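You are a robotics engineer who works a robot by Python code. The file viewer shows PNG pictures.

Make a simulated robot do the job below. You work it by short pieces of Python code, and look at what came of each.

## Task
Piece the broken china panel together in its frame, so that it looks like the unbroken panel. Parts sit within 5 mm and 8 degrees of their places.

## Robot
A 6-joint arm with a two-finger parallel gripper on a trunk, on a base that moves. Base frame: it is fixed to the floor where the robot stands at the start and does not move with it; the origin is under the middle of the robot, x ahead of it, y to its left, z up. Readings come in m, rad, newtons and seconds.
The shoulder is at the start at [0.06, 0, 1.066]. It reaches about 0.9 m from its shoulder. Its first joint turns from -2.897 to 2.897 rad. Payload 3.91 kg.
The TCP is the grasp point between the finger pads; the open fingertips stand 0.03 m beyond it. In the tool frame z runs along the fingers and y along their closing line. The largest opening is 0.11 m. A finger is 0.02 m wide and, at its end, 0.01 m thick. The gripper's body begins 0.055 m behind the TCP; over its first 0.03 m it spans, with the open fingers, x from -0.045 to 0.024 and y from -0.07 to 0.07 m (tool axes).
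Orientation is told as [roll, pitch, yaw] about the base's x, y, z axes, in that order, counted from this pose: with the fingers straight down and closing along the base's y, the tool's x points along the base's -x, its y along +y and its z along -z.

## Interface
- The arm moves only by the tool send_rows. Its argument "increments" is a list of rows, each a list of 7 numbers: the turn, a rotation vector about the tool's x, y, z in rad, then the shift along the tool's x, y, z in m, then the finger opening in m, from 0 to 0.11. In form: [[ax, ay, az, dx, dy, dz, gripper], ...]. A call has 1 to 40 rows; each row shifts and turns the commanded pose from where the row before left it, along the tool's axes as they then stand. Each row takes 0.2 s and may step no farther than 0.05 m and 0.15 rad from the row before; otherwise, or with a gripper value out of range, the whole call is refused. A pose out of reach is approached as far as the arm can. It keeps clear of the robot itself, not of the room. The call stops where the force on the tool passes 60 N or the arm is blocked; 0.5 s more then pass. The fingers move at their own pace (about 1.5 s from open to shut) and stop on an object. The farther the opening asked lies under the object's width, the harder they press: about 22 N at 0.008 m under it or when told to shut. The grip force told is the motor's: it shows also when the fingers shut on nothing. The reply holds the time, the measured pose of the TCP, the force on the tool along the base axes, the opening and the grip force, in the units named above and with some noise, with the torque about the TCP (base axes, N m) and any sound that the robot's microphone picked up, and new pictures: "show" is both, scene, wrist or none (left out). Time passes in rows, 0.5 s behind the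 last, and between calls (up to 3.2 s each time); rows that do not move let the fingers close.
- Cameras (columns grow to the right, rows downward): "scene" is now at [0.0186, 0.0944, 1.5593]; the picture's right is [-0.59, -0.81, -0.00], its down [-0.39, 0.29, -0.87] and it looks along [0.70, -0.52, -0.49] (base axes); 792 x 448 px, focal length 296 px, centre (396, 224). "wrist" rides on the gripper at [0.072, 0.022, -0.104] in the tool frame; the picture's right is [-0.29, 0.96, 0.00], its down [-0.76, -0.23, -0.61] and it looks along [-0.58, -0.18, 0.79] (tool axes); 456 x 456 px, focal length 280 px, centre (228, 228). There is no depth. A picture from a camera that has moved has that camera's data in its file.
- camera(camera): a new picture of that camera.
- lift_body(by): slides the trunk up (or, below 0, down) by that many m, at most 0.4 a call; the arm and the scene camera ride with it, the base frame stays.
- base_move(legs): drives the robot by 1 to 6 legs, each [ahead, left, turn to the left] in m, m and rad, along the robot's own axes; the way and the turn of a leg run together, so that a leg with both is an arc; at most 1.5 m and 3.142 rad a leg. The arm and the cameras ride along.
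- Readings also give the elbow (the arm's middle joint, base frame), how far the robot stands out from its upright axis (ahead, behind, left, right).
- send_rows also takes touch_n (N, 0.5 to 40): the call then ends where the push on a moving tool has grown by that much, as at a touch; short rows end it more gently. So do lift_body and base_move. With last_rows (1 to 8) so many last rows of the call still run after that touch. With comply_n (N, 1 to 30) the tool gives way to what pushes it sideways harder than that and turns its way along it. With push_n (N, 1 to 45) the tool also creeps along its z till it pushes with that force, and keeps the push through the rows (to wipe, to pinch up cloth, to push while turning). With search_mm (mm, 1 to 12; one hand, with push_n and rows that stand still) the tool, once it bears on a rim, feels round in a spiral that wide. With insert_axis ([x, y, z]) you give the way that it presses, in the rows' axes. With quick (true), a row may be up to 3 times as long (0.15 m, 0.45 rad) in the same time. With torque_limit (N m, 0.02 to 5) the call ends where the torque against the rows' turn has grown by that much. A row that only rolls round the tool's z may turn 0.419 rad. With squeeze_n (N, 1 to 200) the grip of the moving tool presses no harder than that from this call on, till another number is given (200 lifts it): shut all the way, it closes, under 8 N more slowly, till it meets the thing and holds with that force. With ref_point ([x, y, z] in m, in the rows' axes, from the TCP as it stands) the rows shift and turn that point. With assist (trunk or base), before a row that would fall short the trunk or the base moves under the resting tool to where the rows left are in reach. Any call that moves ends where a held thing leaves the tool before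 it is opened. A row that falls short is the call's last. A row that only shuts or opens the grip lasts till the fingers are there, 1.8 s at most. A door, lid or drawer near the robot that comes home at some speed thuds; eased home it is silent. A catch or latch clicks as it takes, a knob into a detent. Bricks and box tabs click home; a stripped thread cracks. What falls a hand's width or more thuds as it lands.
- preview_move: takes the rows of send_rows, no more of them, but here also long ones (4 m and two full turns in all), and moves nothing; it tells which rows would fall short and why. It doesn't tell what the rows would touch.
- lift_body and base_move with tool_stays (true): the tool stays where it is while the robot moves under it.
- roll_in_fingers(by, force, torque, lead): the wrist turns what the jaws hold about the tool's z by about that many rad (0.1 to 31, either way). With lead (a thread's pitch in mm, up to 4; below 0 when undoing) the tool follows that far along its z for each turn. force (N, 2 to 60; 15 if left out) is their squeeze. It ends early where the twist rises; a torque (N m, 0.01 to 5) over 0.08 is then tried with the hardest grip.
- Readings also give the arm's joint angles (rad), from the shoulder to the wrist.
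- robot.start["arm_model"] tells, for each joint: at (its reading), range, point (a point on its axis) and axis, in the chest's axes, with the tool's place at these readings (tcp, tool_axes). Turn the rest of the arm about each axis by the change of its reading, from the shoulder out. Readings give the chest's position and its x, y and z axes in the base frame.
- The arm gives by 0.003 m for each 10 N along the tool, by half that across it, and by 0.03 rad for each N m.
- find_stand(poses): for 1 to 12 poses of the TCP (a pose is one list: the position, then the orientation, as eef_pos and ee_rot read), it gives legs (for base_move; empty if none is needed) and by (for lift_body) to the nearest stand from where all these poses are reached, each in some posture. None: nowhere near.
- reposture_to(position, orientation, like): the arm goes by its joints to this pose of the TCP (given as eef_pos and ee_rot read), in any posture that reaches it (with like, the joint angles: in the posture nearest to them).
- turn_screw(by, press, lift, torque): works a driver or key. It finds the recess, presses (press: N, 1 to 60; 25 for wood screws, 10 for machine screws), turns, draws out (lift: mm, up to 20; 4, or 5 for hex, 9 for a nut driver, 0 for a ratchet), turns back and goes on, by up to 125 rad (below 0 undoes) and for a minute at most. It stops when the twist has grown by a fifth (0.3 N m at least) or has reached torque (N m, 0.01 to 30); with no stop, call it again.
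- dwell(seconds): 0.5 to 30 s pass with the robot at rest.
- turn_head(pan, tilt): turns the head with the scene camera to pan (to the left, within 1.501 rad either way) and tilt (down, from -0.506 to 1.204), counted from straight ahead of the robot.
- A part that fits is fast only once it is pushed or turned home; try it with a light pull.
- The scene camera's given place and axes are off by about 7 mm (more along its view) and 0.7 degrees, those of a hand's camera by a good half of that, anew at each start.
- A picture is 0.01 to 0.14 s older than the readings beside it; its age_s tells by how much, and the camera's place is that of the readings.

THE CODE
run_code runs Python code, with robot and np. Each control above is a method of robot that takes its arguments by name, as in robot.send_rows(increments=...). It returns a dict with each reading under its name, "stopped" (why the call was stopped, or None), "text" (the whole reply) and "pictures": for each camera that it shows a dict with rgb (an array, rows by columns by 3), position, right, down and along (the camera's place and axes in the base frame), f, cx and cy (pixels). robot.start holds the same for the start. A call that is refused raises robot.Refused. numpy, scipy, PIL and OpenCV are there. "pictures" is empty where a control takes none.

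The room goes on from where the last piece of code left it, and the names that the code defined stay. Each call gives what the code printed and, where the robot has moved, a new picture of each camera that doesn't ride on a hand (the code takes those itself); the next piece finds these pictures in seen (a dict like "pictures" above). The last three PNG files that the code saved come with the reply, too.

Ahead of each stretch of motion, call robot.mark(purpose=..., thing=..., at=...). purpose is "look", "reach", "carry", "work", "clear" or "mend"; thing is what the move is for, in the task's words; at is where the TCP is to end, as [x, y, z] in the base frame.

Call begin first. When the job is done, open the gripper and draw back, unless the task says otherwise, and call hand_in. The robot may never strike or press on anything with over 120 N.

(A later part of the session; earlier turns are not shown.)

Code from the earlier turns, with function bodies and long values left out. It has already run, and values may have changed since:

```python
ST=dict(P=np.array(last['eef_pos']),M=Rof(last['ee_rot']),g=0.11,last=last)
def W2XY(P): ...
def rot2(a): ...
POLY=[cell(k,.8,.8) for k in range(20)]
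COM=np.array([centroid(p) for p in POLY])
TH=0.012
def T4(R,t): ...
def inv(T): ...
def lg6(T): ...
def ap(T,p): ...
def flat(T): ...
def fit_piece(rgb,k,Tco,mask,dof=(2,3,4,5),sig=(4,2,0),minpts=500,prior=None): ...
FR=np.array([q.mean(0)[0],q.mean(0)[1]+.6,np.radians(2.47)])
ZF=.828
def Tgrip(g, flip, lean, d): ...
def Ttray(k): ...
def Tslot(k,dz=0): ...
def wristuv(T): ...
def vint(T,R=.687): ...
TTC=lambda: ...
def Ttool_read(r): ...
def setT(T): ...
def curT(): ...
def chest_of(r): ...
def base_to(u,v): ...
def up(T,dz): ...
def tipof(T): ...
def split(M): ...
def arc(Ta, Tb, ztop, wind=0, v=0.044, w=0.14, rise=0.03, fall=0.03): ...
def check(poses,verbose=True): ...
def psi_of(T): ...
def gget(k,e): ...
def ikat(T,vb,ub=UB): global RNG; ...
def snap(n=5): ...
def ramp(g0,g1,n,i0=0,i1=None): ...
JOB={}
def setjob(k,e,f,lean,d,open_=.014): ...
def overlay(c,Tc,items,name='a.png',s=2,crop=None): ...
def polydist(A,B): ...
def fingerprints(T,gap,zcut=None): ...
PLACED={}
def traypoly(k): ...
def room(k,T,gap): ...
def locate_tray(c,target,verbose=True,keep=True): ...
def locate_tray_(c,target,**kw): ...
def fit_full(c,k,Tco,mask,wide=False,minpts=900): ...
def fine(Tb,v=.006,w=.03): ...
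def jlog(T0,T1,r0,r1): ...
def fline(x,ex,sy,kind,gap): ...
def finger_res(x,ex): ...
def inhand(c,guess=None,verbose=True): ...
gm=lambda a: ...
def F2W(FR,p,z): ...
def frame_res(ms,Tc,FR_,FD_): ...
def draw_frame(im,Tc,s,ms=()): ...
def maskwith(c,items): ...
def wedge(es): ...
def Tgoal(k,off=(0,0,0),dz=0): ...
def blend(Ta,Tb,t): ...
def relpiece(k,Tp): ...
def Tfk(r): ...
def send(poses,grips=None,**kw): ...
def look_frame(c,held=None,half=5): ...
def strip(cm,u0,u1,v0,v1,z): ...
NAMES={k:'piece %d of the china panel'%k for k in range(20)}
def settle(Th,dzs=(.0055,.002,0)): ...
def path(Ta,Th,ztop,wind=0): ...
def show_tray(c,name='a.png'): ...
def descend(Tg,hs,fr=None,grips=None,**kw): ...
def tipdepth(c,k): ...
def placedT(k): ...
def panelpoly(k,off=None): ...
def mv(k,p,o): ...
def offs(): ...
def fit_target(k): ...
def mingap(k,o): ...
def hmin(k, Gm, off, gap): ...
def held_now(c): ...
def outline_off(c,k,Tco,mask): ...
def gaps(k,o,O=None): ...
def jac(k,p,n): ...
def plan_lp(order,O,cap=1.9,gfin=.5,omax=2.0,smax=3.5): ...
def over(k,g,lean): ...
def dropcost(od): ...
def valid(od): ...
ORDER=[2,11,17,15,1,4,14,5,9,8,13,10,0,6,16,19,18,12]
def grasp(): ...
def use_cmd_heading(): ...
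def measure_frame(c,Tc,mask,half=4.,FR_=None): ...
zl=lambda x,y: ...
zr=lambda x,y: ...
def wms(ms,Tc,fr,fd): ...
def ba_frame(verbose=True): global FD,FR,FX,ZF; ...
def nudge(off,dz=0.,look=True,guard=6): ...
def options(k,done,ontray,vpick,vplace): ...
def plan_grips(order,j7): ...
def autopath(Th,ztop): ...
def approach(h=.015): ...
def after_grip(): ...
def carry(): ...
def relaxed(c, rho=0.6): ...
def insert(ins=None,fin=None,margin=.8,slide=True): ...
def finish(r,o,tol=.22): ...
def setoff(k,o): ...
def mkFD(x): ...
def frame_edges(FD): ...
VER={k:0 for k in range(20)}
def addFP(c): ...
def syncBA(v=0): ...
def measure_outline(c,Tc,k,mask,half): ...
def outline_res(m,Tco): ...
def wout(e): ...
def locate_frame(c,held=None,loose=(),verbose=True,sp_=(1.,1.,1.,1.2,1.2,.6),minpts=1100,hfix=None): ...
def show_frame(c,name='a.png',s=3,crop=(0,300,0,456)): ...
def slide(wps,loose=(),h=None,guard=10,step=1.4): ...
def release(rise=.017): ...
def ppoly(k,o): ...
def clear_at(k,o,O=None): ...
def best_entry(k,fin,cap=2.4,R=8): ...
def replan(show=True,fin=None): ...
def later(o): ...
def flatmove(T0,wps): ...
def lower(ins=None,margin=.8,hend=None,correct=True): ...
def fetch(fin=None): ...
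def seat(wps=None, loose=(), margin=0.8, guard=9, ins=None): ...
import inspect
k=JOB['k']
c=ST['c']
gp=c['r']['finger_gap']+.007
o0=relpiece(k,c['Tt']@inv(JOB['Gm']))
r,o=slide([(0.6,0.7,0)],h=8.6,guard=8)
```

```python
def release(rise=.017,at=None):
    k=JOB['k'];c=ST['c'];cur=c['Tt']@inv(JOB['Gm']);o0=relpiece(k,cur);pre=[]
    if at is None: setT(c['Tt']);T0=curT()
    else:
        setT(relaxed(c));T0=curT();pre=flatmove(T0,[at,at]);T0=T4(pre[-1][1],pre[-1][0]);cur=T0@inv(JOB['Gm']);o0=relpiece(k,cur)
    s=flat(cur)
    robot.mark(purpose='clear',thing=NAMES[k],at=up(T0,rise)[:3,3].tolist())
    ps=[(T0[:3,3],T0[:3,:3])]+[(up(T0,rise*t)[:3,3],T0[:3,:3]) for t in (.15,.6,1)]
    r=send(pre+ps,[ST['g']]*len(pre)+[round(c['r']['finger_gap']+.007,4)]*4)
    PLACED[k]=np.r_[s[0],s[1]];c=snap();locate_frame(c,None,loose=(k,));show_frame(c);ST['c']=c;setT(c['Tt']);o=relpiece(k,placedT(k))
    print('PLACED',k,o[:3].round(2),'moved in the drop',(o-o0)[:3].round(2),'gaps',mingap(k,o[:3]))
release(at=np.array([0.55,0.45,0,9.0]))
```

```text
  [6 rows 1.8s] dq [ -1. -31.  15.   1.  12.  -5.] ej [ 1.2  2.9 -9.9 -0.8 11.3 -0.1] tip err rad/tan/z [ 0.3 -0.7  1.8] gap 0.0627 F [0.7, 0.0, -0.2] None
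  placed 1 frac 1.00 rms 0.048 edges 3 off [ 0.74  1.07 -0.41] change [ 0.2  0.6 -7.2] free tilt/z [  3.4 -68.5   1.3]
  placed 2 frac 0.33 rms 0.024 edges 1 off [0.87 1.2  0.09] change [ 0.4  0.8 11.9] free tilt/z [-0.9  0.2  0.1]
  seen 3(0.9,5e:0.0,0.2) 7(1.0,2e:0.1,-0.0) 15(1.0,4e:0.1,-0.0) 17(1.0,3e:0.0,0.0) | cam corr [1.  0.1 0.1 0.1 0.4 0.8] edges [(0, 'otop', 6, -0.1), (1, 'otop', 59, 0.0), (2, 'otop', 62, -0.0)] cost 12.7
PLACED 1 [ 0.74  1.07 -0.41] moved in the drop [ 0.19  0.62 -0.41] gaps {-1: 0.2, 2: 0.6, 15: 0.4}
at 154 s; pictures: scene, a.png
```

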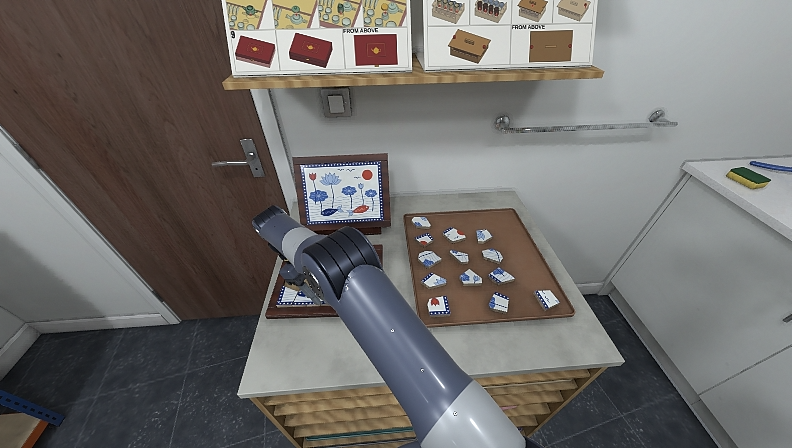

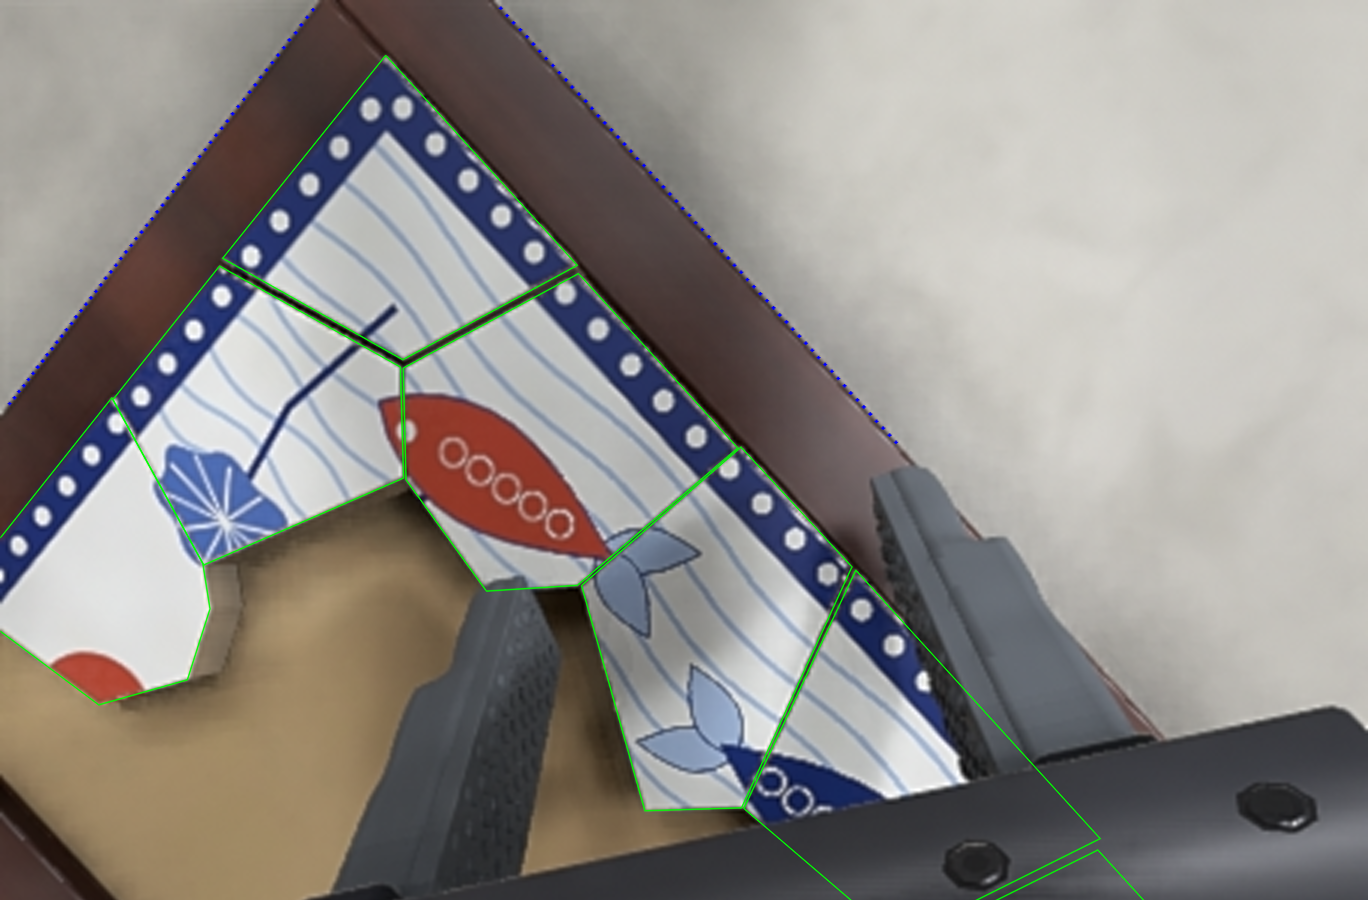

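```python
c=ST['c'];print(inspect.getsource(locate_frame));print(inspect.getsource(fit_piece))
from PIL import Image
Image.fromarray(c['rgb'][130:300,170:340]).resize((1190,1190),Image.BICUBIC).save('a.png')
```

```text
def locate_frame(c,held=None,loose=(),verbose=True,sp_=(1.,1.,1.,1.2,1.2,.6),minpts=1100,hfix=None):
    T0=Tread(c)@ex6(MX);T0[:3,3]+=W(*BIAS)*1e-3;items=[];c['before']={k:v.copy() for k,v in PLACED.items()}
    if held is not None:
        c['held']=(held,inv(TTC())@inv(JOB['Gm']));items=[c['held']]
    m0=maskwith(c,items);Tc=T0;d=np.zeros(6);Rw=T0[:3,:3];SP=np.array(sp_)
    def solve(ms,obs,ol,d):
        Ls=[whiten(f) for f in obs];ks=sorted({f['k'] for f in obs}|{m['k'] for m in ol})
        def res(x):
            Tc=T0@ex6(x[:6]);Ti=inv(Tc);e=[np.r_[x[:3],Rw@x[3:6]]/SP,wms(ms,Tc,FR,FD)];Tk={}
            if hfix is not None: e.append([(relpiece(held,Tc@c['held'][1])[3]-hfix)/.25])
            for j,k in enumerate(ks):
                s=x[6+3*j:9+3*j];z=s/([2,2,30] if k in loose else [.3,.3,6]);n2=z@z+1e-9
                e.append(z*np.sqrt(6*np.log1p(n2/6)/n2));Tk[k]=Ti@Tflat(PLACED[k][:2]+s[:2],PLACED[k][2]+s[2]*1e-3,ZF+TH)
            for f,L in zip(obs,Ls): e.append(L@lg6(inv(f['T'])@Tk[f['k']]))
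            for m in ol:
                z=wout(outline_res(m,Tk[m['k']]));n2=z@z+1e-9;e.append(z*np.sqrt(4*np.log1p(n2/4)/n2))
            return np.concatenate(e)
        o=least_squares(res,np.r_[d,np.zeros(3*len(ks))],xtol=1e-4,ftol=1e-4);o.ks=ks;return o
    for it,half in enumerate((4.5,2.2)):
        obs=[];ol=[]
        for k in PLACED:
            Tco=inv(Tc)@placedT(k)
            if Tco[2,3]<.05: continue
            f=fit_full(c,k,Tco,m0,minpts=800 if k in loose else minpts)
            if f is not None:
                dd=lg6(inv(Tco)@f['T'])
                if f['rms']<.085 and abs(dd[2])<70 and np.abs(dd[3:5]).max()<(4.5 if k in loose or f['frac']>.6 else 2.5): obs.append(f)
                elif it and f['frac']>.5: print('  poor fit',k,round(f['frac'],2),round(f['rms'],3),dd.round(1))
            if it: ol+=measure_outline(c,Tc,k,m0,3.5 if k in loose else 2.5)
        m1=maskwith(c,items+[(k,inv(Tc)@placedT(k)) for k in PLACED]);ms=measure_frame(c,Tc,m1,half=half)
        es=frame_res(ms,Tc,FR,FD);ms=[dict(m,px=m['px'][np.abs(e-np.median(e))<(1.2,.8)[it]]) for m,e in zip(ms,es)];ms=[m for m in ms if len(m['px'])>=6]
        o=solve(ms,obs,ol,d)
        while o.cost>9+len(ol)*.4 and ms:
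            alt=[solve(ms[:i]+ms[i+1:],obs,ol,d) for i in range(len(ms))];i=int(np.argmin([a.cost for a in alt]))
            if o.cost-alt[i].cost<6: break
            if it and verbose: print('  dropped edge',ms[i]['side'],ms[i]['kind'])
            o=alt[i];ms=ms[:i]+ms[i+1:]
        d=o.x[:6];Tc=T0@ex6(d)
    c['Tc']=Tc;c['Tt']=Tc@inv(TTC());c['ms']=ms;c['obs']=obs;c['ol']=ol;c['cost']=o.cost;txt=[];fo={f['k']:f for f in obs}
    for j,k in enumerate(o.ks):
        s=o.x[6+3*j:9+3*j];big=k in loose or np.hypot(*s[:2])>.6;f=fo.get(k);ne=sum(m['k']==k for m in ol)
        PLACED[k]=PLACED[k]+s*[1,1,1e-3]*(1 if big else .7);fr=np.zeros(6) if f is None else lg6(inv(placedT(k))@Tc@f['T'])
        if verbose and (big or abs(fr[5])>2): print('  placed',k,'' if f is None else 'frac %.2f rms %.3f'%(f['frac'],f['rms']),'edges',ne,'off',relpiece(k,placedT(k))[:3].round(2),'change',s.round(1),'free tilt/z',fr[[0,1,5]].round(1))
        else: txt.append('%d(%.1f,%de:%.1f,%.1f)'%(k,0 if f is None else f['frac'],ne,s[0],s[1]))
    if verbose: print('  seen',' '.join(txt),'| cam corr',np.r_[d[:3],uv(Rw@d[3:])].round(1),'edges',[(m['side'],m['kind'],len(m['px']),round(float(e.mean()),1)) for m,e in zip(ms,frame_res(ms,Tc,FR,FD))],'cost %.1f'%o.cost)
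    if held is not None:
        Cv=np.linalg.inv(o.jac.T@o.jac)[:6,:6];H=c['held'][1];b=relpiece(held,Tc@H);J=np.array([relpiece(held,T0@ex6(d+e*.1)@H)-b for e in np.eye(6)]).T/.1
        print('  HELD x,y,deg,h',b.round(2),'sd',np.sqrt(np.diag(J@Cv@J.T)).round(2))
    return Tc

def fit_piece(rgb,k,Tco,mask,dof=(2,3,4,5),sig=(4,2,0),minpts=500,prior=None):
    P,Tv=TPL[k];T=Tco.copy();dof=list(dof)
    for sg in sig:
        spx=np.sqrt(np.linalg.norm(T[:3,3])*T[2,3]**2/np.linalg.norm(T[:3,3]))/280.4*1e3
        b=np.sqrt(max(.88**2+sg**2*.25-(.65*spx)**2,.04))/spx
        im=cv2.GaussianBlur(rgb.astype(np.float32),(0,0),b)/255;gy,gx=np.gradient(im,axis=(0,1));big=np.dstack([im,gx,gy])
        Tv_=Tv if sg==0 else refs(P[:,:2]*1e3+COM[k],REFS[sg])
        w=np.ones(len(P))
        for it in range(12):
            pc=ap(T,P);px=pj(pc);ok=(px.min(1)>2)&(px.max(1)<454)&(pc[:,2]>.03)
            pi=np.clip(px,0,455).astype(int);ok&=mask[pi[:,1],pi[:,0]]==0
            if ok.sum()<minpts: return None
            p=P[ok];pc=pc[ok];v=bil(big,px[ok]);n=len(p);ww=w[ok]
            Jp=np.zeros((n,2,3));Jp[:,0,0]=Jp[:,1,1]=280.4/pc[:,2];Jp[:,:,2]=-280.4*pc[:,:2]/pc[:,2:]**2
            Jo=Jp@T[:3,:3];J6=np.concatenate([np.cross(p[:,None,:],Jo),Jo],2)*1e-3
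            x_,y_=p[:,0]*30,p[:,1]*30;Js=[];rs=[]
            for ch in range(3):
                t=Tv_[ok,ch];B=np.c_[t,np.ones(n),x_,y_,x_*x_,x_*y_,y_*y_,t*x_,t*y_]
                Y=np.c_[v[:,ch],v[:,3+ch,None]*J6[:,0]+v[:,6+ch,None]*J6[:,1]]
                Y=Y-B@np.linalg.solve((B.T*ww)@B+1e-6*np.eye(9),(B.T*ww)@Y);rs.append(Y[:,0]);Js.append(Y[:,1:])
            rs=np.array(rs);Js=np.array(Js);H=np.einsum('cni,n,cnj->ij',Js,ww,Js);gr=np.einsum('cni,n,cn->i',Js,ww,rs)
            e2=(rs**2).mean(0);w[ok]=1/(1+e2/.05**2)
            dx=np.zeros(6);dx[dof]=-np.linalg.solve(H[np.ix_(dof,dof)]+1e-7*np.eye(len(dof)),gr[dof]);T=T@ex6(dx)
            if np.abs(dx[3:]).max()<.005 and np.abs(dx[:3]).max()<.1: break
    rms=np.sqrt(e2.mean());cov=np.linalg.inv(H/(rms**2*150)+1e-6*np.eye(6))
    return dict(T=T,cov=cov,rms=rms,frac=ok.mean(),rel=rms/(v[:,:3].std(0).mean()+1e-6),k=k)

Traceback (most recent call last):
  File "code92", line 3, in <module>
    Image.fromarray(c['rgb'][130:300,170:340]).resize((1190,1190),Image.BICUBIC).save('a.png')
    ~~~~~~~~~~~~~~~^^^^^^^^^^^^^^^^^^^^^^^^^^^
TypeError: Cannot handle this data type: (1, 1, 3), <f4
at 154 s; pictures: none, as the robot has not moved
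```

```python
c=ST['c']
Image.fromarray(np.clip(c['rgb'][130:300,170:340],0,255).astype(np.uint8)).resize((1190,1190),Image.BICUBIC).save('a.png')
m=maskwith(c,[]);Tco=inv(c['Tc'])@placedT(1)
for dof in ((2,3,4),(2,3,4,5),(0,1,2,3,4,5)):
    f=fit_piece(c['rgb'],1,Tco,m,dof=dof,sig=(2,0));T=c['Tc']@f['T']
    P=ap(T,np.c_[(POLY[1]-COM[1])*1e-3,np.zeros(len(POLY[1]))])
    print(dof,round(f['rms'],4),lg6(inv(placedT(1))@T).round(1),np.sqrt(np.diag(f['cov'])).round(1),((P[:,2]-ZF-TH)*1e3).round(1))
print(POLY[1].round(1), (W2XY(c['Tc'][:3,3])-FR[:2])@rot2(FR[2])+[130,100],c['Tc'][2,3]-ZF-TH)
```

```text
(2, 3, 4) 0.0482 [ 0.  -0.   0.6  0.1 -0.  -0. ] [79.7 76.2  8.   0.3  0.1  1.5] [0. 0. 0. 0. 0.]
(2, 3, 4, 5) 0.0482 [ 0.  -0.   2.3  0.1 -0.1  0.7] [77.6 75.   8.1  0.3  0.1  1.5] [-0.7 -0.7 -0.7 -0.7 -0.7]
(0, 1, 2, 3, 4, 5) 0.0476 [  6.2 -69.3  -1.9   0.2  -0.1   1.4] [68.8 70.2  8.6  0.3  0.1  1.2] [-3.3 -1.   0.9  0.  -3.2]
[[151.2 199.2]
 [118.1 199.2]
 [ 95.7 147.5]
 [109.  131.2]
 [154.1 155.4]] [126.2001 194.7488] 0.17834395412744886
at 154 s; pictures: a.png
```

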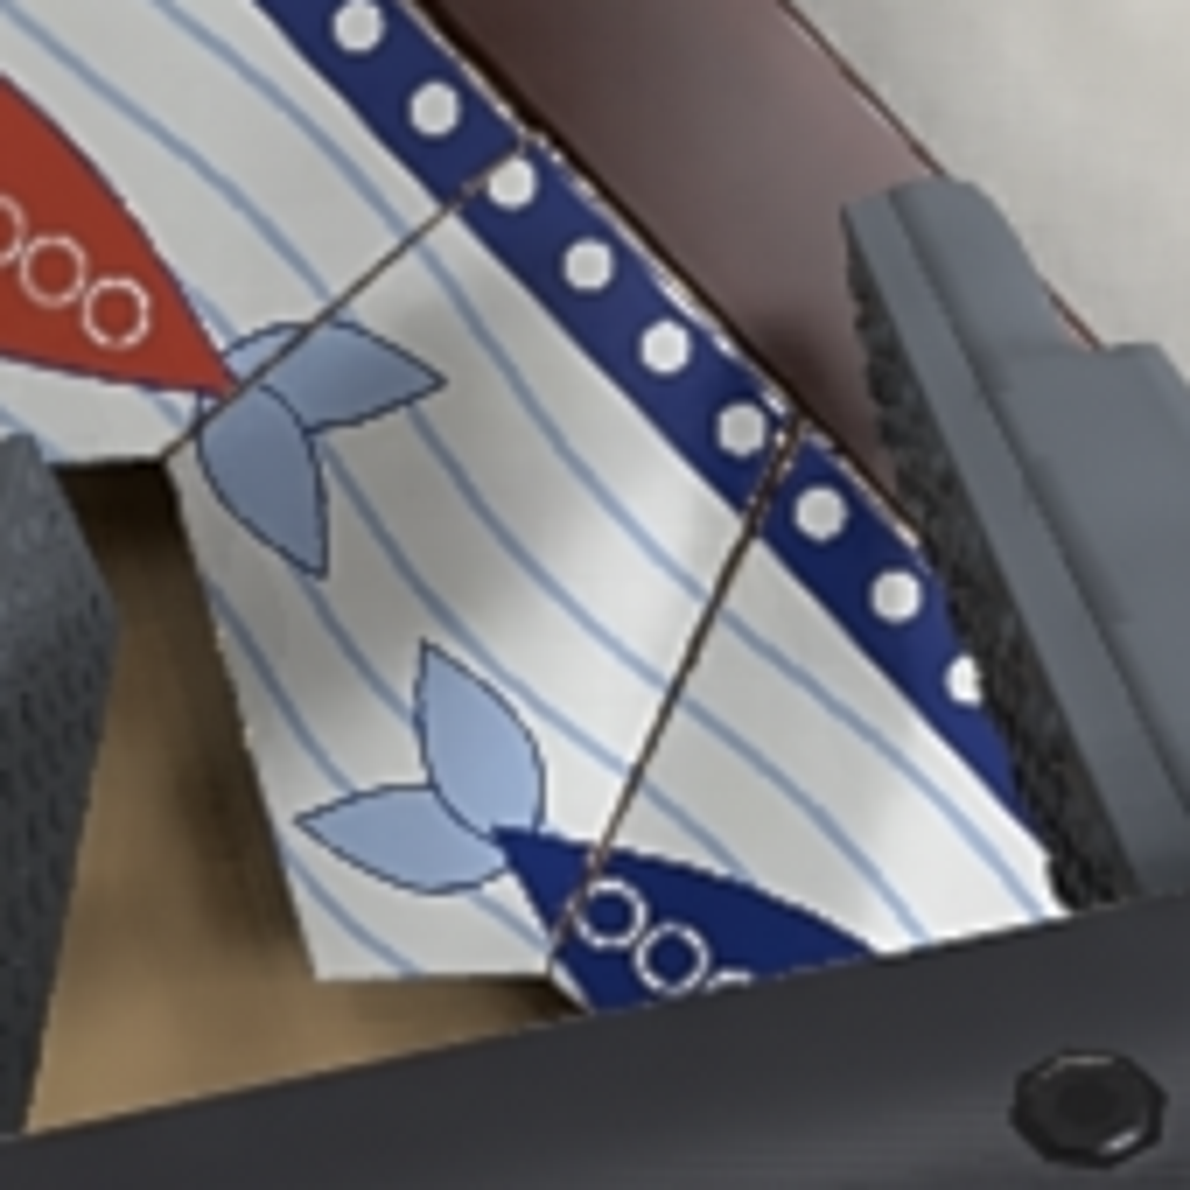

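```python
VER[2]+=1;addFP(ST['c'])
fetch()
```

```text
PIECE 4 {'e': 3.0, 'f': 1.0, 'lean': 0.0, 'd': 0.0049, 'ja': -0.65, 'jb': 0.1, 'room': 13.1}
rows 14 ikerr 0.0000 j4min 0.31 j6 1.44..1.79 j7 -0.65..-0.38 refclear 0.079 wristz 1.11
  [14 rows 3.7s] dq [ 651.   89. -226.  193. -356. -283.] ej [ 1.5 -3.5  3.2  0.3  0.4  1.9] tip err rad/tan/z [-0.3 -1.   1.4] gap 0.0637 F [-0.4, 0.2, 0.5] None
  target moved [-0.1 -0.   0.6] rms 0.043 tool vs wanted [-1.  -1.4  3.1  1.7 -1.2  2.1] room [(39.4, 8, 'rim', 12.9), (14.5, 0, 'rim', 71.9)]
  [7 rows 2.2s] dq [ -5.  32.  -9.  -2. -23.  -1.] ej [-0.1 -2.2  3.5  1.   2.2  4.4] tip err rad/tan/z [-1.1  0.3  0.4] gap 0.0533 F [-0.2, 0.2, -0.5] None
  gripped: moved [-0.6 -0.  -3.4] rms 0.055 tips [5.62 5.74 5.66 5.78] vs plan [-2.4  2.1  5.8  0.4  0.3  0.8] width 53.0 gap 53.3 force 10.6
rows 12 ikerr 0.0000 j4min 0.33 j6 1.31..1.45 j7 -0.65..0.10 refclear 0.081 wristz 1.11
  [12 rows 2.8s] dq [-297. -153.  244.    2.  -92.  749.] ej [-0.  -0.9 -1.8 -0.8  1.3  5.4] tip err rad/tan/z [ 0.5 -0.1  1.2] gap 0.0533 F [-0.4, 0.0, -0.4] None
  seen 3(0.9,3e:-0.2,0.4) | cam corr [ 0.1  0.1 -0.4  0.6 -0.1  0.2] edges [(0, 'otop', 59, -0.0), (1, 'otop', 51, -0.0)] cost 3.9
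  HELD x,y,deg,h [-2.2   0.25  0.28 17.09] sd [0.13 0.24 0.05 0.3 ]
  slip [ 1.86  0.03 -0.06]
  plan: down at [-0.76  0.69  0.  ] room 2.01 home [-0.   0.7 -0. ] {-1: 1.32, 3: 1.88} later (-7.72, [(10, 1.4), (18, 1.4), (12, 1.8)])
at 163 s; pictures: scene, a.png, b.png
```

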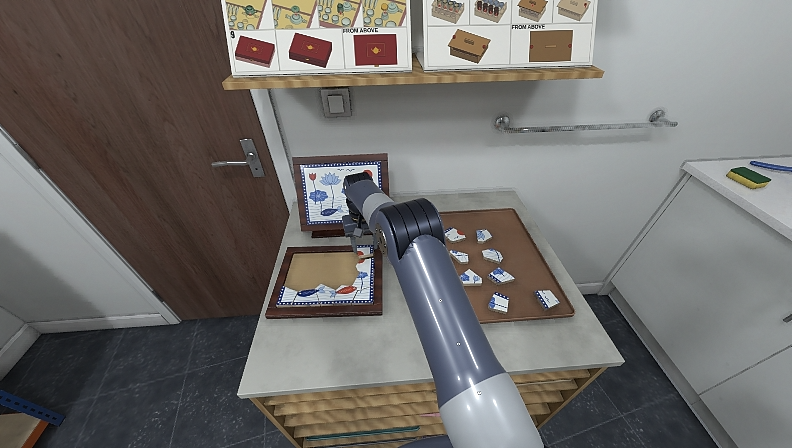

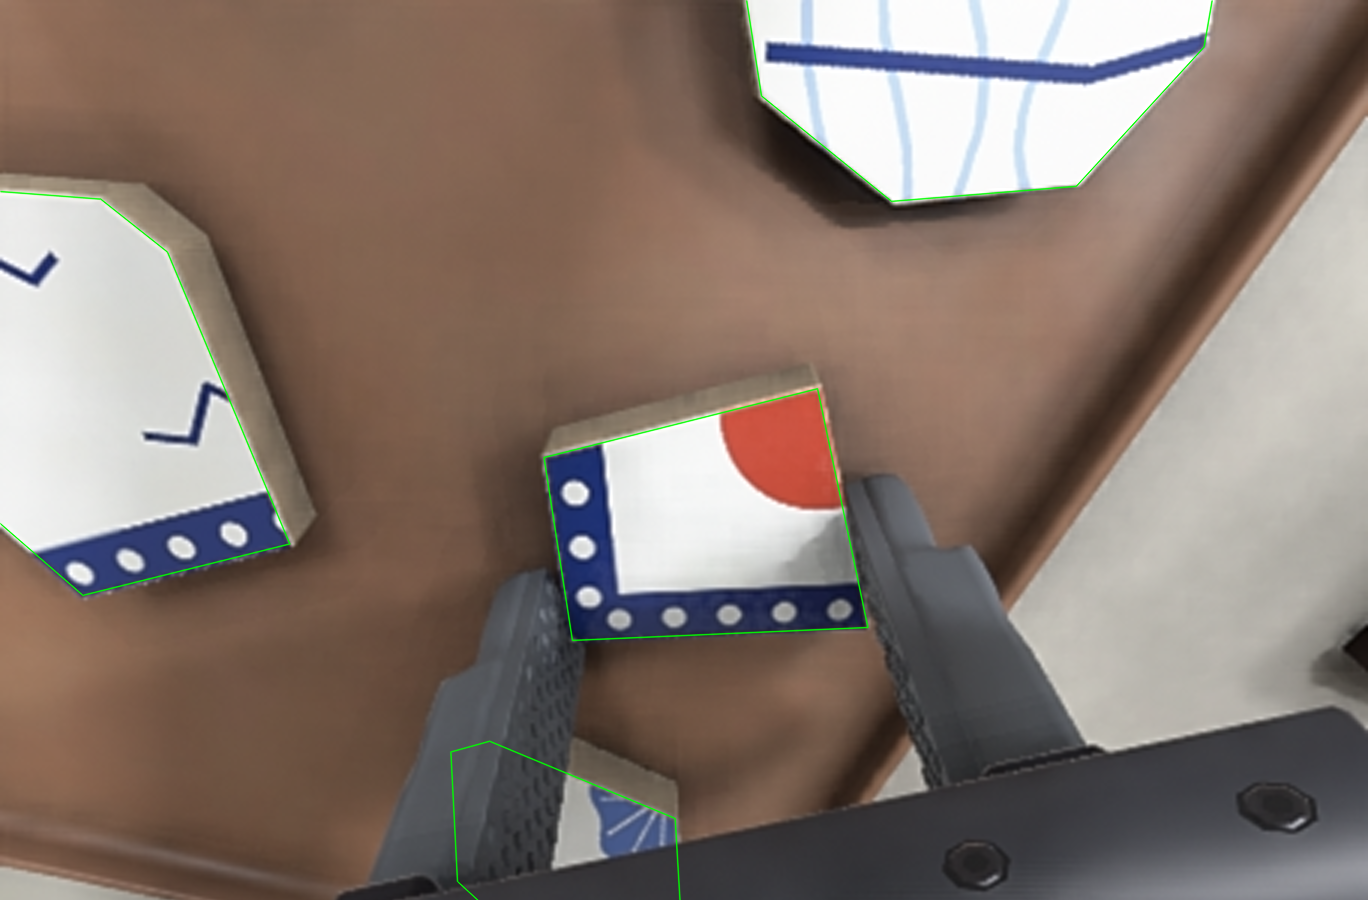

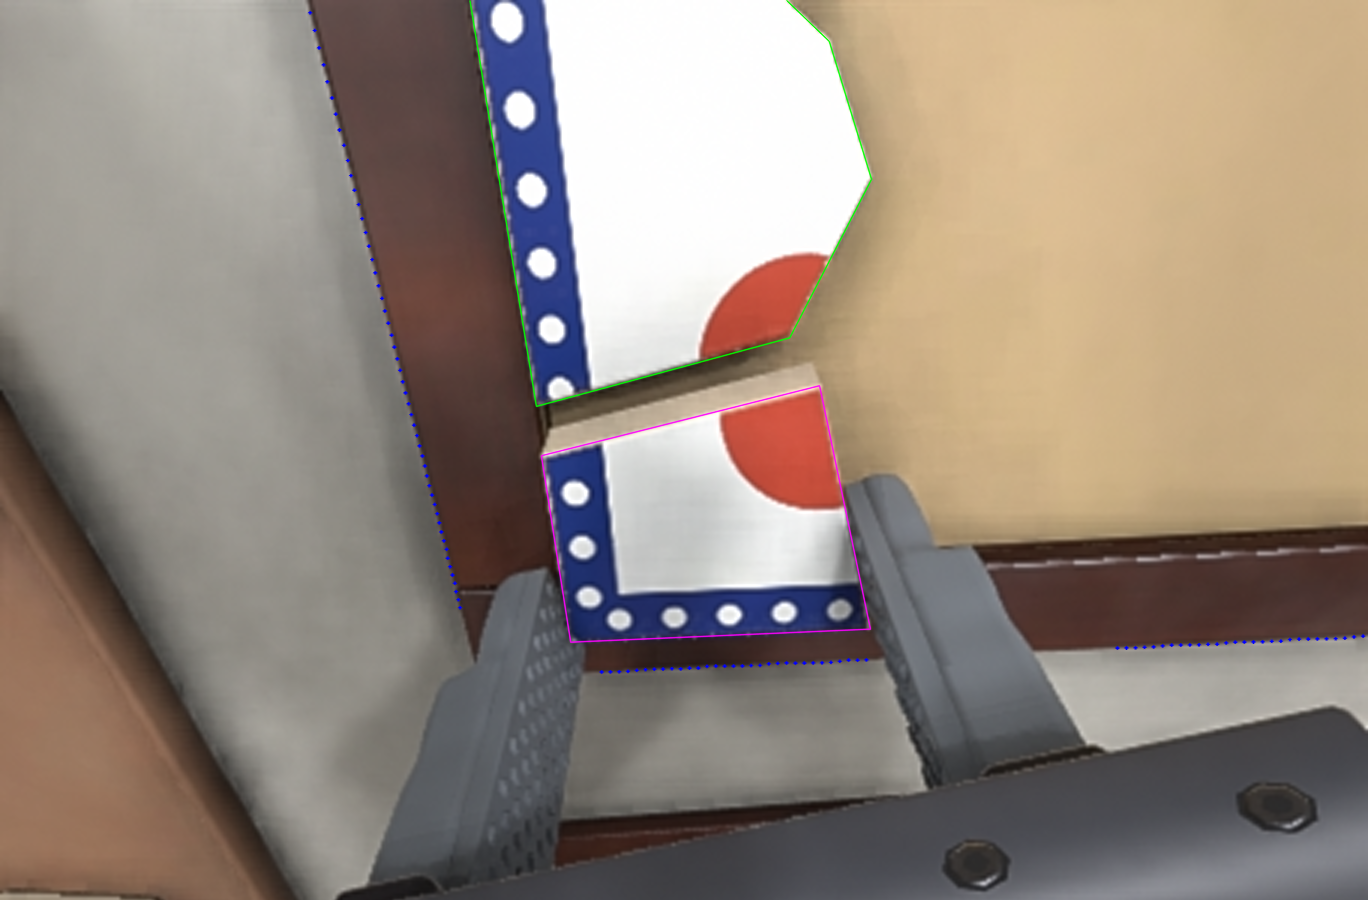

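```python
print(later([0.5,0.8,0]),clear_at(4,[0.5,0.8,0]),clear_at(4,[-2.2,.25,.28]),clear_at(4,[-1.6,.7,0]))
r,o=seat(wps=[(0.5,0.8,0)],ins=np.array([-1.6,.7,0]),guard=7)
finish(r,o)
```

```text
(-7.73, [(10, 1.4), (18, 1.4), (12, 1.8)]) {-1: 0.82, 3: 1.68} {-1: 1.43, 3: 2.66} {-1: 2.02, 3: 2.2}
  down at [-1.6  0.7  0. ] {-1: 2.02, 3: 2.2}
  [12 rows 2.7s] dq [  4.  19.  16.   1. -34. -14.] ej [-0.6  1.  -0.1 -0.8  2.6  2. ] tip err rad/tan/z [-0.8  0.2 -0.7] gap 0.0533 F [-0.4, -0.6, -0.4] None
  seen 3(0.9,2e:-0.1,0.1) | cam corr [-0.1 -0.1  0.   0.8 -0.5  0.6] edges [(0, 'otop', 35, -0.0), (1, 'otop', 48, 0.0)] cost 3.8
  HELD x,y,deg,h [ 0.91  0.96 -0.21  1.09] sd [0.12 0.23 0.05 0.26]
  NOW [ 0.91  0.96 -0.21  1.09] wanted [0.5 0.8 0. ] 0.8 gaps {-1: 0.35, 3: 1.59} slip [ 1.7  0.  -0.1]
  later now (-7.69, [(10, 1.4), (18, 1.4), (12, 1.8)]) | planned (-7.68, [(10, 1.4), (18, 1.4), (12, 1.8)])
  [4 rows 1.5s] dq [  1. -25.  -3.   1.  25.  -2.] ej [-0.6  2.5 -5.8 -0.7  3.9  1.9] tip err rad/tan/z [0.6 0.2 0.2] gap 0.06 F [0.1, -0.1, 0.9] None
  placed 4 frac 1.00 rms 0.038 edges 2 off [ 0.9   1.   -0.56] change [-0.   0.  -6.2] free tilt/z [ 9.5 -1.5  0.5]
  seen 3(0.9,3e:-0.1,0.2) | cam corr [ 0.1  0.  -0.4 -0.1 -0.4  0.4] edges [(0, 'otop', 58, -0.0), (1, 'otop', 46, -0.0)] cost 3.5
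PLACED 4 [ 0.9   1.   -0.56] moved in the drop [-0.01  0.04 -0.36] gaps {-1: 0.2, 3: 1.6}
at 167 s; pictures: scene, a.png
```

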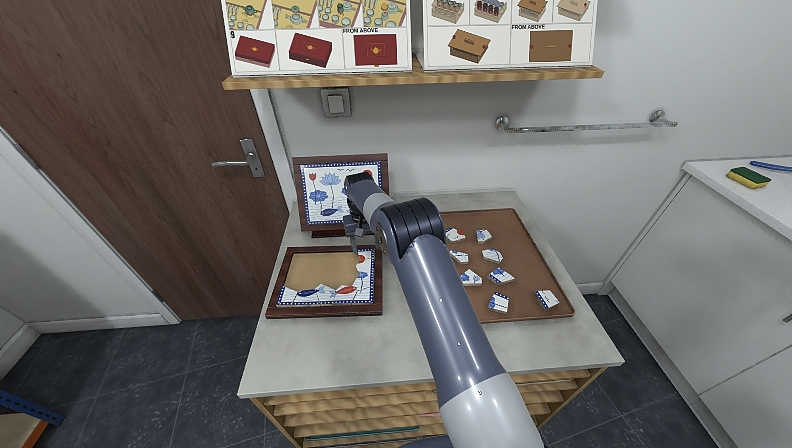

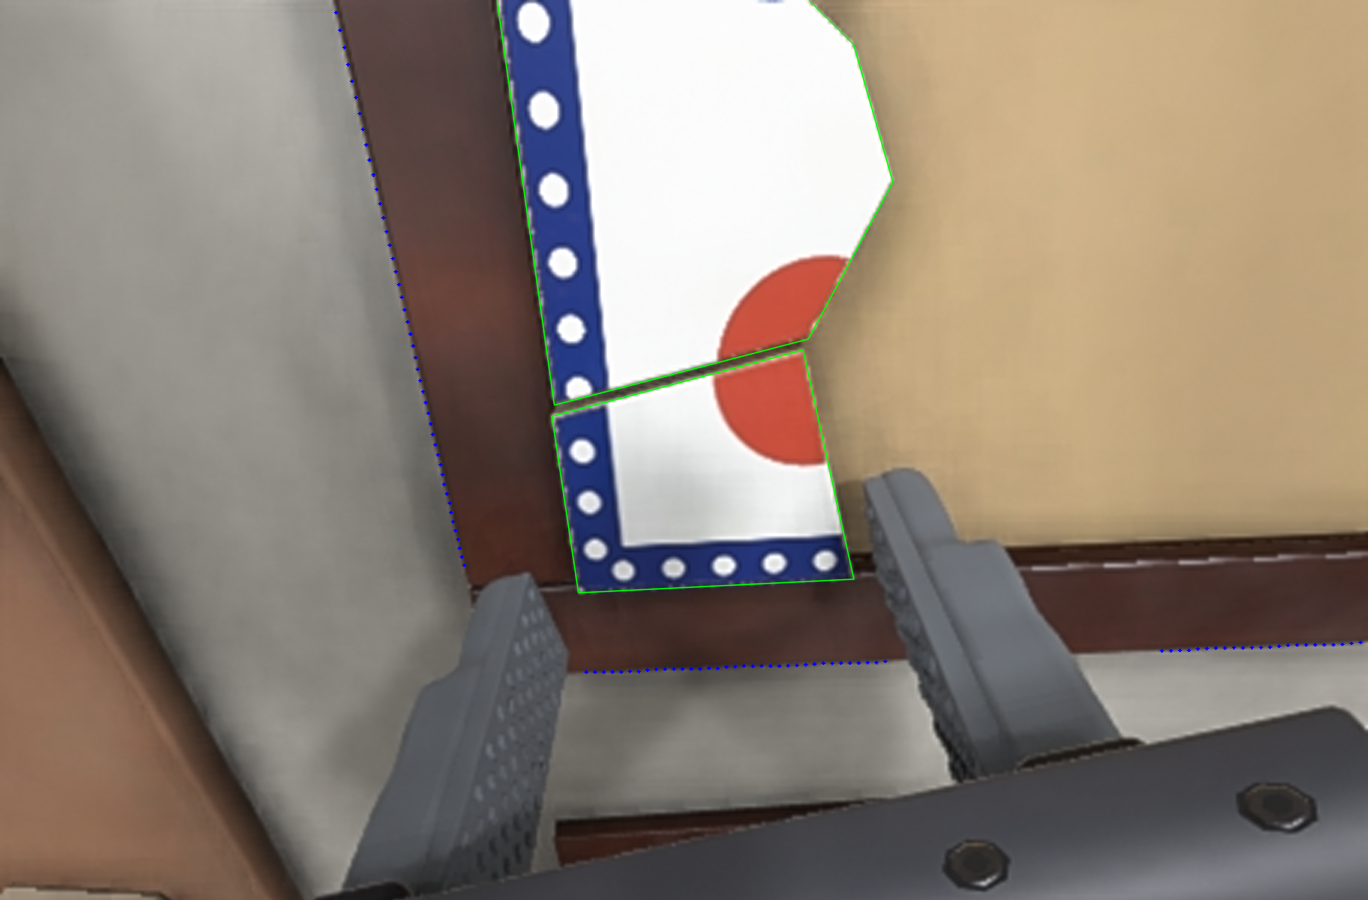

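```python
fetch()
```

```text
PIECE 14 {'e': 4.0, 'f': -1.0, 'lean': -0.0, 'd': 0.0049, 'ja': -1.07, 'jb': 0.64, 'room': 16.5}
rows 15 ikerr 0.0000 j4min 0.57 j6 0.97..1.33 j7 -1.07..0.09 refclear 0.097 wristz 1.11
  [15 rows 3.2s] dq [  674.  -308.   654.    -1.  -349. -1168.] ej [ 1.6 -3.1  1.4 -2.5  4.8  6.6] tip err rad/tan/z [-1.1 -1.3  1.3] gap 0.0619 F [-0.6, -0.1, 0.1] None
  target moved [ 0.  -0.5 -2. ] rms 0.057 tool vs wanted [-1.   1.2  7.4  3.5 -1.4 -1.1] room [(18.9, 13, 'rim', 101.0), (16.0, 10, 'rim', 122.7)]
  [8 rows 2.4s] dq [ -8.  42.  -0.   3. -46.  -8.] ej [ 1.4 -2.6  3.1 -3.2  3.   6.6] tip err rad/tan/z [-1.5 -1.4  0.6] gap 0.0508 F [-0.4, 0.7, -0.3] None
  gripped: moved [ 0.3  0.1 -0.5] rms 0.069 tips [5.   4.98 5.01 5.  ] vs plan [ 0.3  0.7 -0.  -0.2  0.3  0.1] width 50.6 gap 50.8 force 10.9
rows 21 ikerr 0.0000 j4min 0.44 j6 0.94..1.40 j7 -1.07..0.64 refclear 0.188 wristz 0.00
  [21 rows 4.5s] dq [-1026.   343.  -799.     1.   456.  1707.] ej [  3.3   4.  -11.3   4.2   6.3   0.7] tip err rad/tan/z [ 1.3 -1.3  1. ] gap 0.0509 F [-1.3, 0.0, -2.0] None
  seen 1(0.6,3e:0.2,0.1) 2(1.0,2e:0.2,-0.0) 3(0.0,3e:0.2,0.0) 4(0.0,1e:-0.0,-0.1) 11(1.0,2e:0.1,0.0) | cam corr [ 0.3  0.2  0.1 -0.1  0.4  0.5] edges [(3, 'otop', 40, -0.1)] cost 7.3
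  HELD x,y,deg,h [-2.69 -4.86  0.38 15.86] sd [0.08 0.18 0.05 0.16]
  slip [ 6.28 -0.02  0.01]
  plan: down at [ 1.09 -2.13  0.  ] room 2.40 home [-0.4  -0.37 -0.  ] {-1: 0.92, 2: 2.89, 11: 0.19} later (-7.16, [(10, 1.4), (18, 1.4), (12, 1.8)])
at 177 s; pictures: scene, a.png, b.png
```

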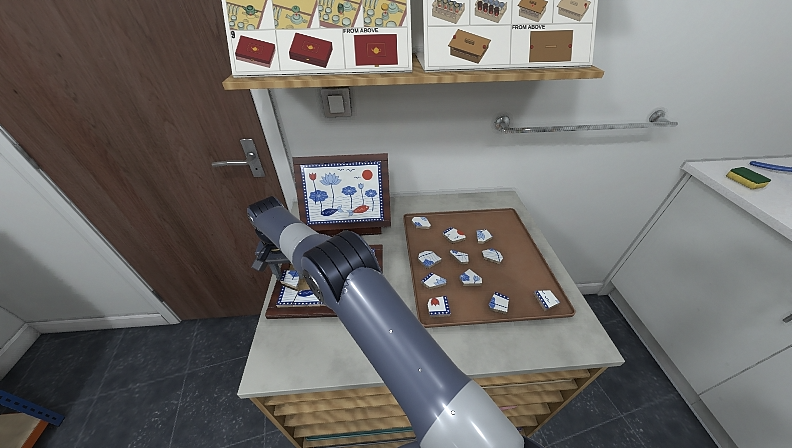

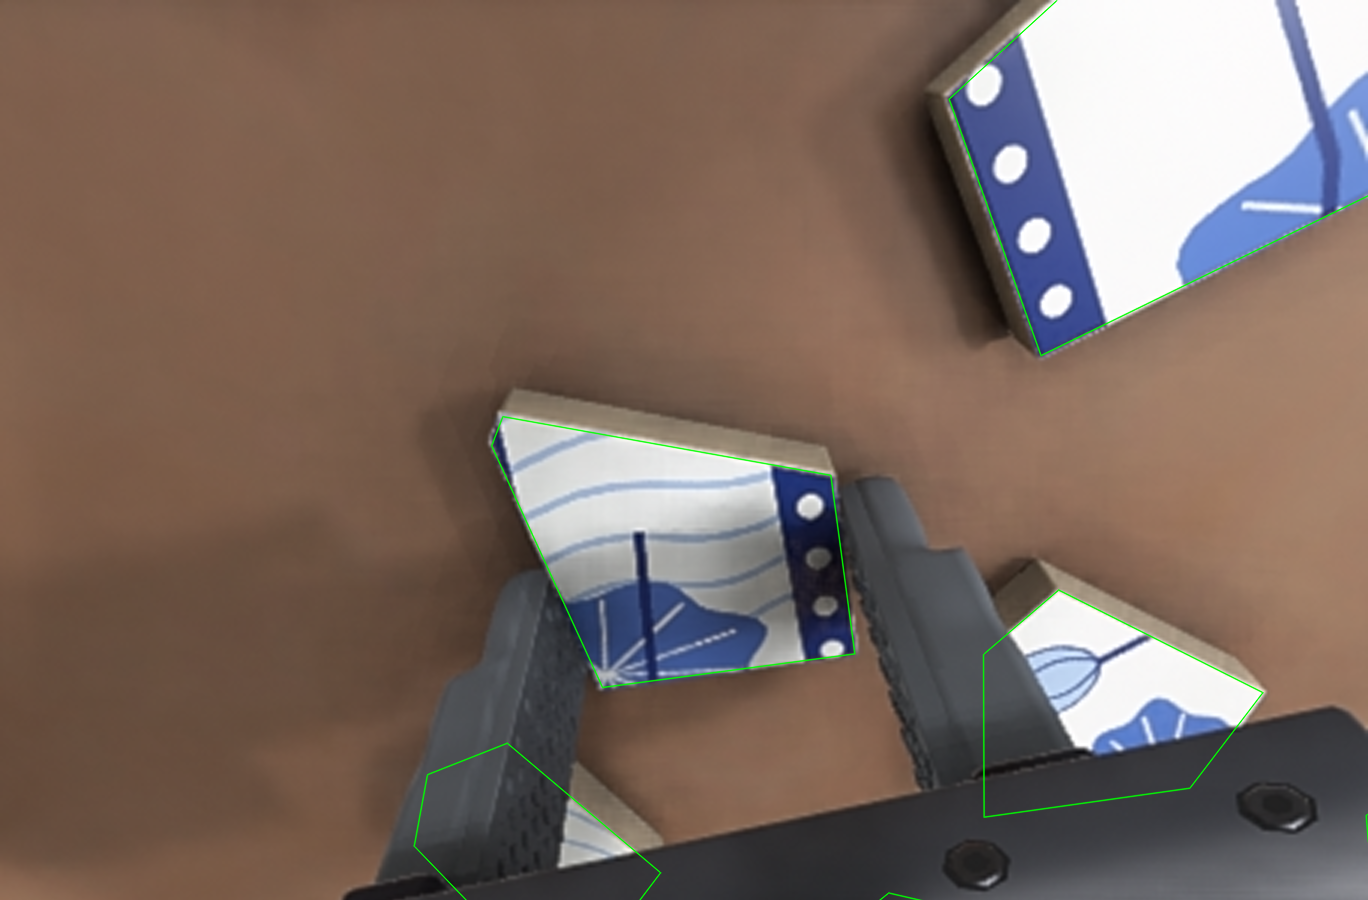

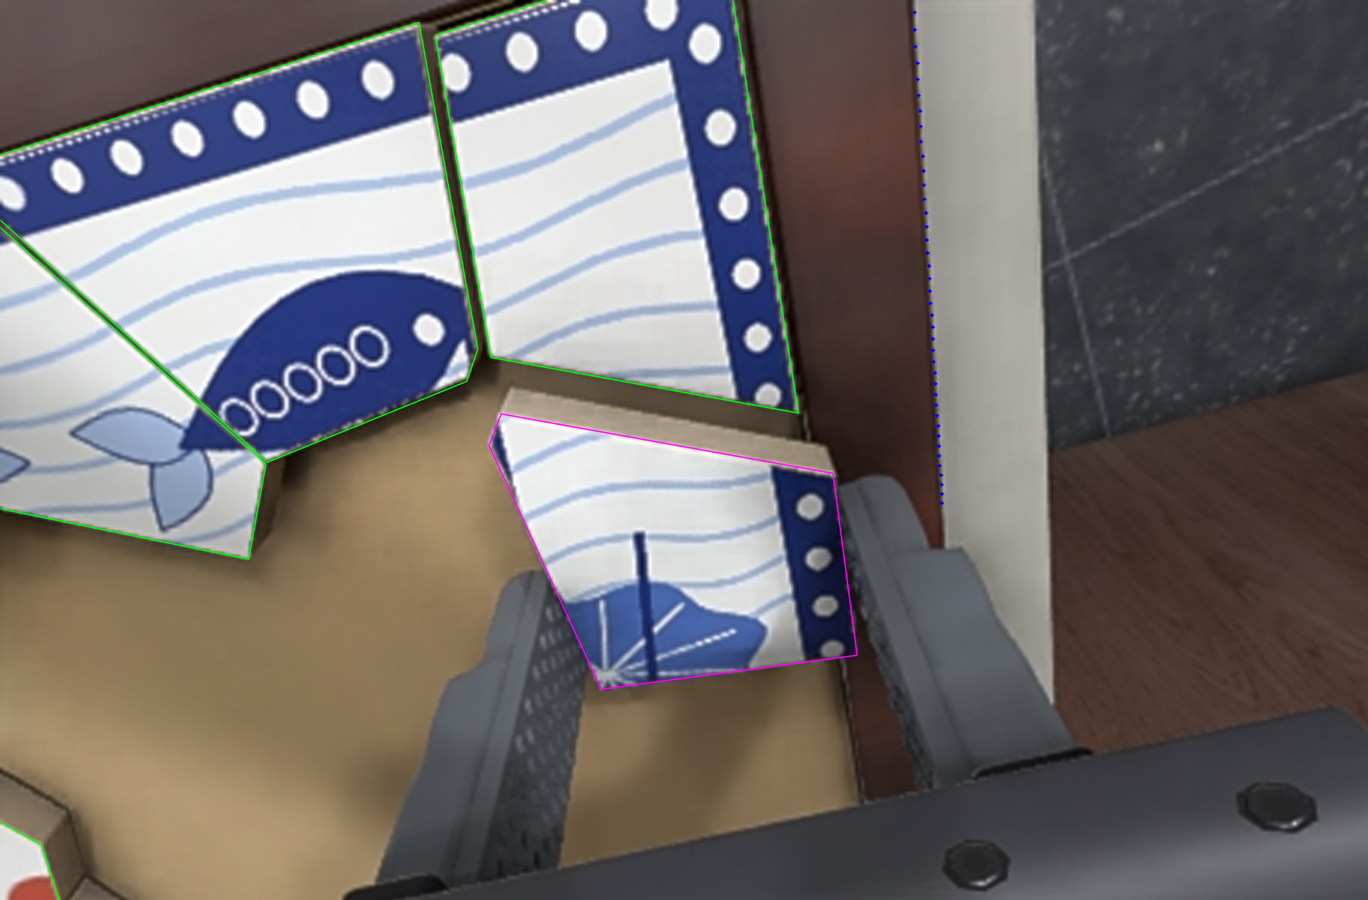

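```python
def later2(O):
    od=[j for j in ORDER if j not in O]
    for pen,gfin in enumerate((.3,.15,0,-.2)):
        f_,pl=plan_lp(od,O,cap=2.0,gfin=gfin,omax=2.2,smax=6)
        if pl: return round(f_+pen*.15,2),[(j,pl[j][:2].round(1).tolist(),round(float(pl[j][5]),1)) for j in od]
O=offs();print({k:v.round(2).tolist() for k,v in O.items()})
O[14]=np.array([-.4,-.37,0]);print(later2(O))
O[14]=np.array([-.4,1.3,0]);O[11]=np.array([0,1.1,0]);print(later2(O));print(clear_at(14,O[14],{k:v for k,v in O.items() if k!=14}))
print(POLY[11].round(),POLY[14].round(),COM[11])
```

```text
{7: [0.95, 1.26, 0.03], 3: [0.59, 1.96, -0.23], 2: [0.98, 1.18, 0.16], 11: [0.22, -0.77, 0.07], 17: [0.39, 0.55, -0.18], 15: [0.48, 0.31, 0.01], 1: [0.9, 1.12, -0.48], 4: [0.89, 0.95, -0.56]}
(-7.16, [(5, [0.4, 0.0], 2.0), (9, [0.3, 0.9], 2.0), (8, [-0.9, 1.5], 2.0), (13, [0.4, 0.0], 2.0), (10, [-0.3, 1.2], 1.4), (0, [0.5, 1.6], 2.0), (6, [1.1, 2.1], 2.0), (16, [-1.0, -1.0], 2.0), (19, [0.9, 0.7], 2.0), (18, [0.1, -0.8], 1.4), (12, [0.0, 0.5], 1.8)])
(-7.32, [(5, [0.9, 0.2], 2.0), (9, [0.3, 0.9], 2.0), (8, [-1.0, 2.0], 2.0), (13, [0.2, -0.5], 2.0), (10, [-0.2, 1.1], 1.5), (0, [0.1, 1.7], 2.0), (6, [0.9, 1.2], 2.0), (16, [0.0, -0.3], 1.7), (19, [1.5, 0.7], 2.0), (18, [0.2, 0.2], 1.5), (12, [0.7, 0.3], 1.6)])
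{-1: 0.92, 2: 1.81, 11: 0.5}
[[ 41. 199.]
 [  1. 199.]
 [  1. 137.]
 [ 49. 158.]] [[ 53. 152.]
 [ 50. 156.]
 [  1. 135.]
 [  1.  98.]
 [ 50. 101.]] [ 21.5008 171.8835]
at 177 s; pictures: none, as the robot has not moved
```

```python
r,o=seat(wps=[(0.3,-0.9,0),(-0.1,1.1,0)],loose=(11,),ins=np.array([1.1,-3,0]),guard=9)
print(later(o))
```

```text
down at [ 1.1 -3.   0. ] {-1: 2.42, 2: 3.45, 11: 3.2}
  [14 rows 3.0s] dq [ -6. -10.  71.  -4. -60.  -5.] ej [  3.1   5.4 -15.3   4.2  10.9  -0.4] tip err rad/tan/z [ 1.5 -1.1  1.3] gap 0.0509 F [-0.8, 0.5, -1.3] None
  placed 11 frac 0.96 rms 0.025 edges 1 off [-0.23  0.68 -0.06] change [-0.5  1.4 -2.2] free tilt/z [-3.8  3.   0.2]
  seen 1(0.5,3e:0.2,-0.0) 2(1.0,2e:0.1,-0.1) 3(0.0,1e:0.1,0.1) | cam corr [ 0.1  0.3 -0.2 -0.4  0.3  0.3] edges [(3, 'otop', 36, -0.0)] cost 4.5
  HELD x,y,deg,h [-0.51  1.08 -0.15  0.98] sd [0.08 0.23 0.05 0.17]
  NOW [-0.51  1.08 -0.15  0.98] wanted [-0.1  1.1  0. ] 0.8 gaps {-1: 0.74, 2: 2.04, 11: 0.34} slip [ 5.9 -0.   0. ]
(-7.32, [(10, 1.5), (16, 1.7), (18, 1.5), (12, 1.5)])
at 180 s; pictures: scene, a.png
```

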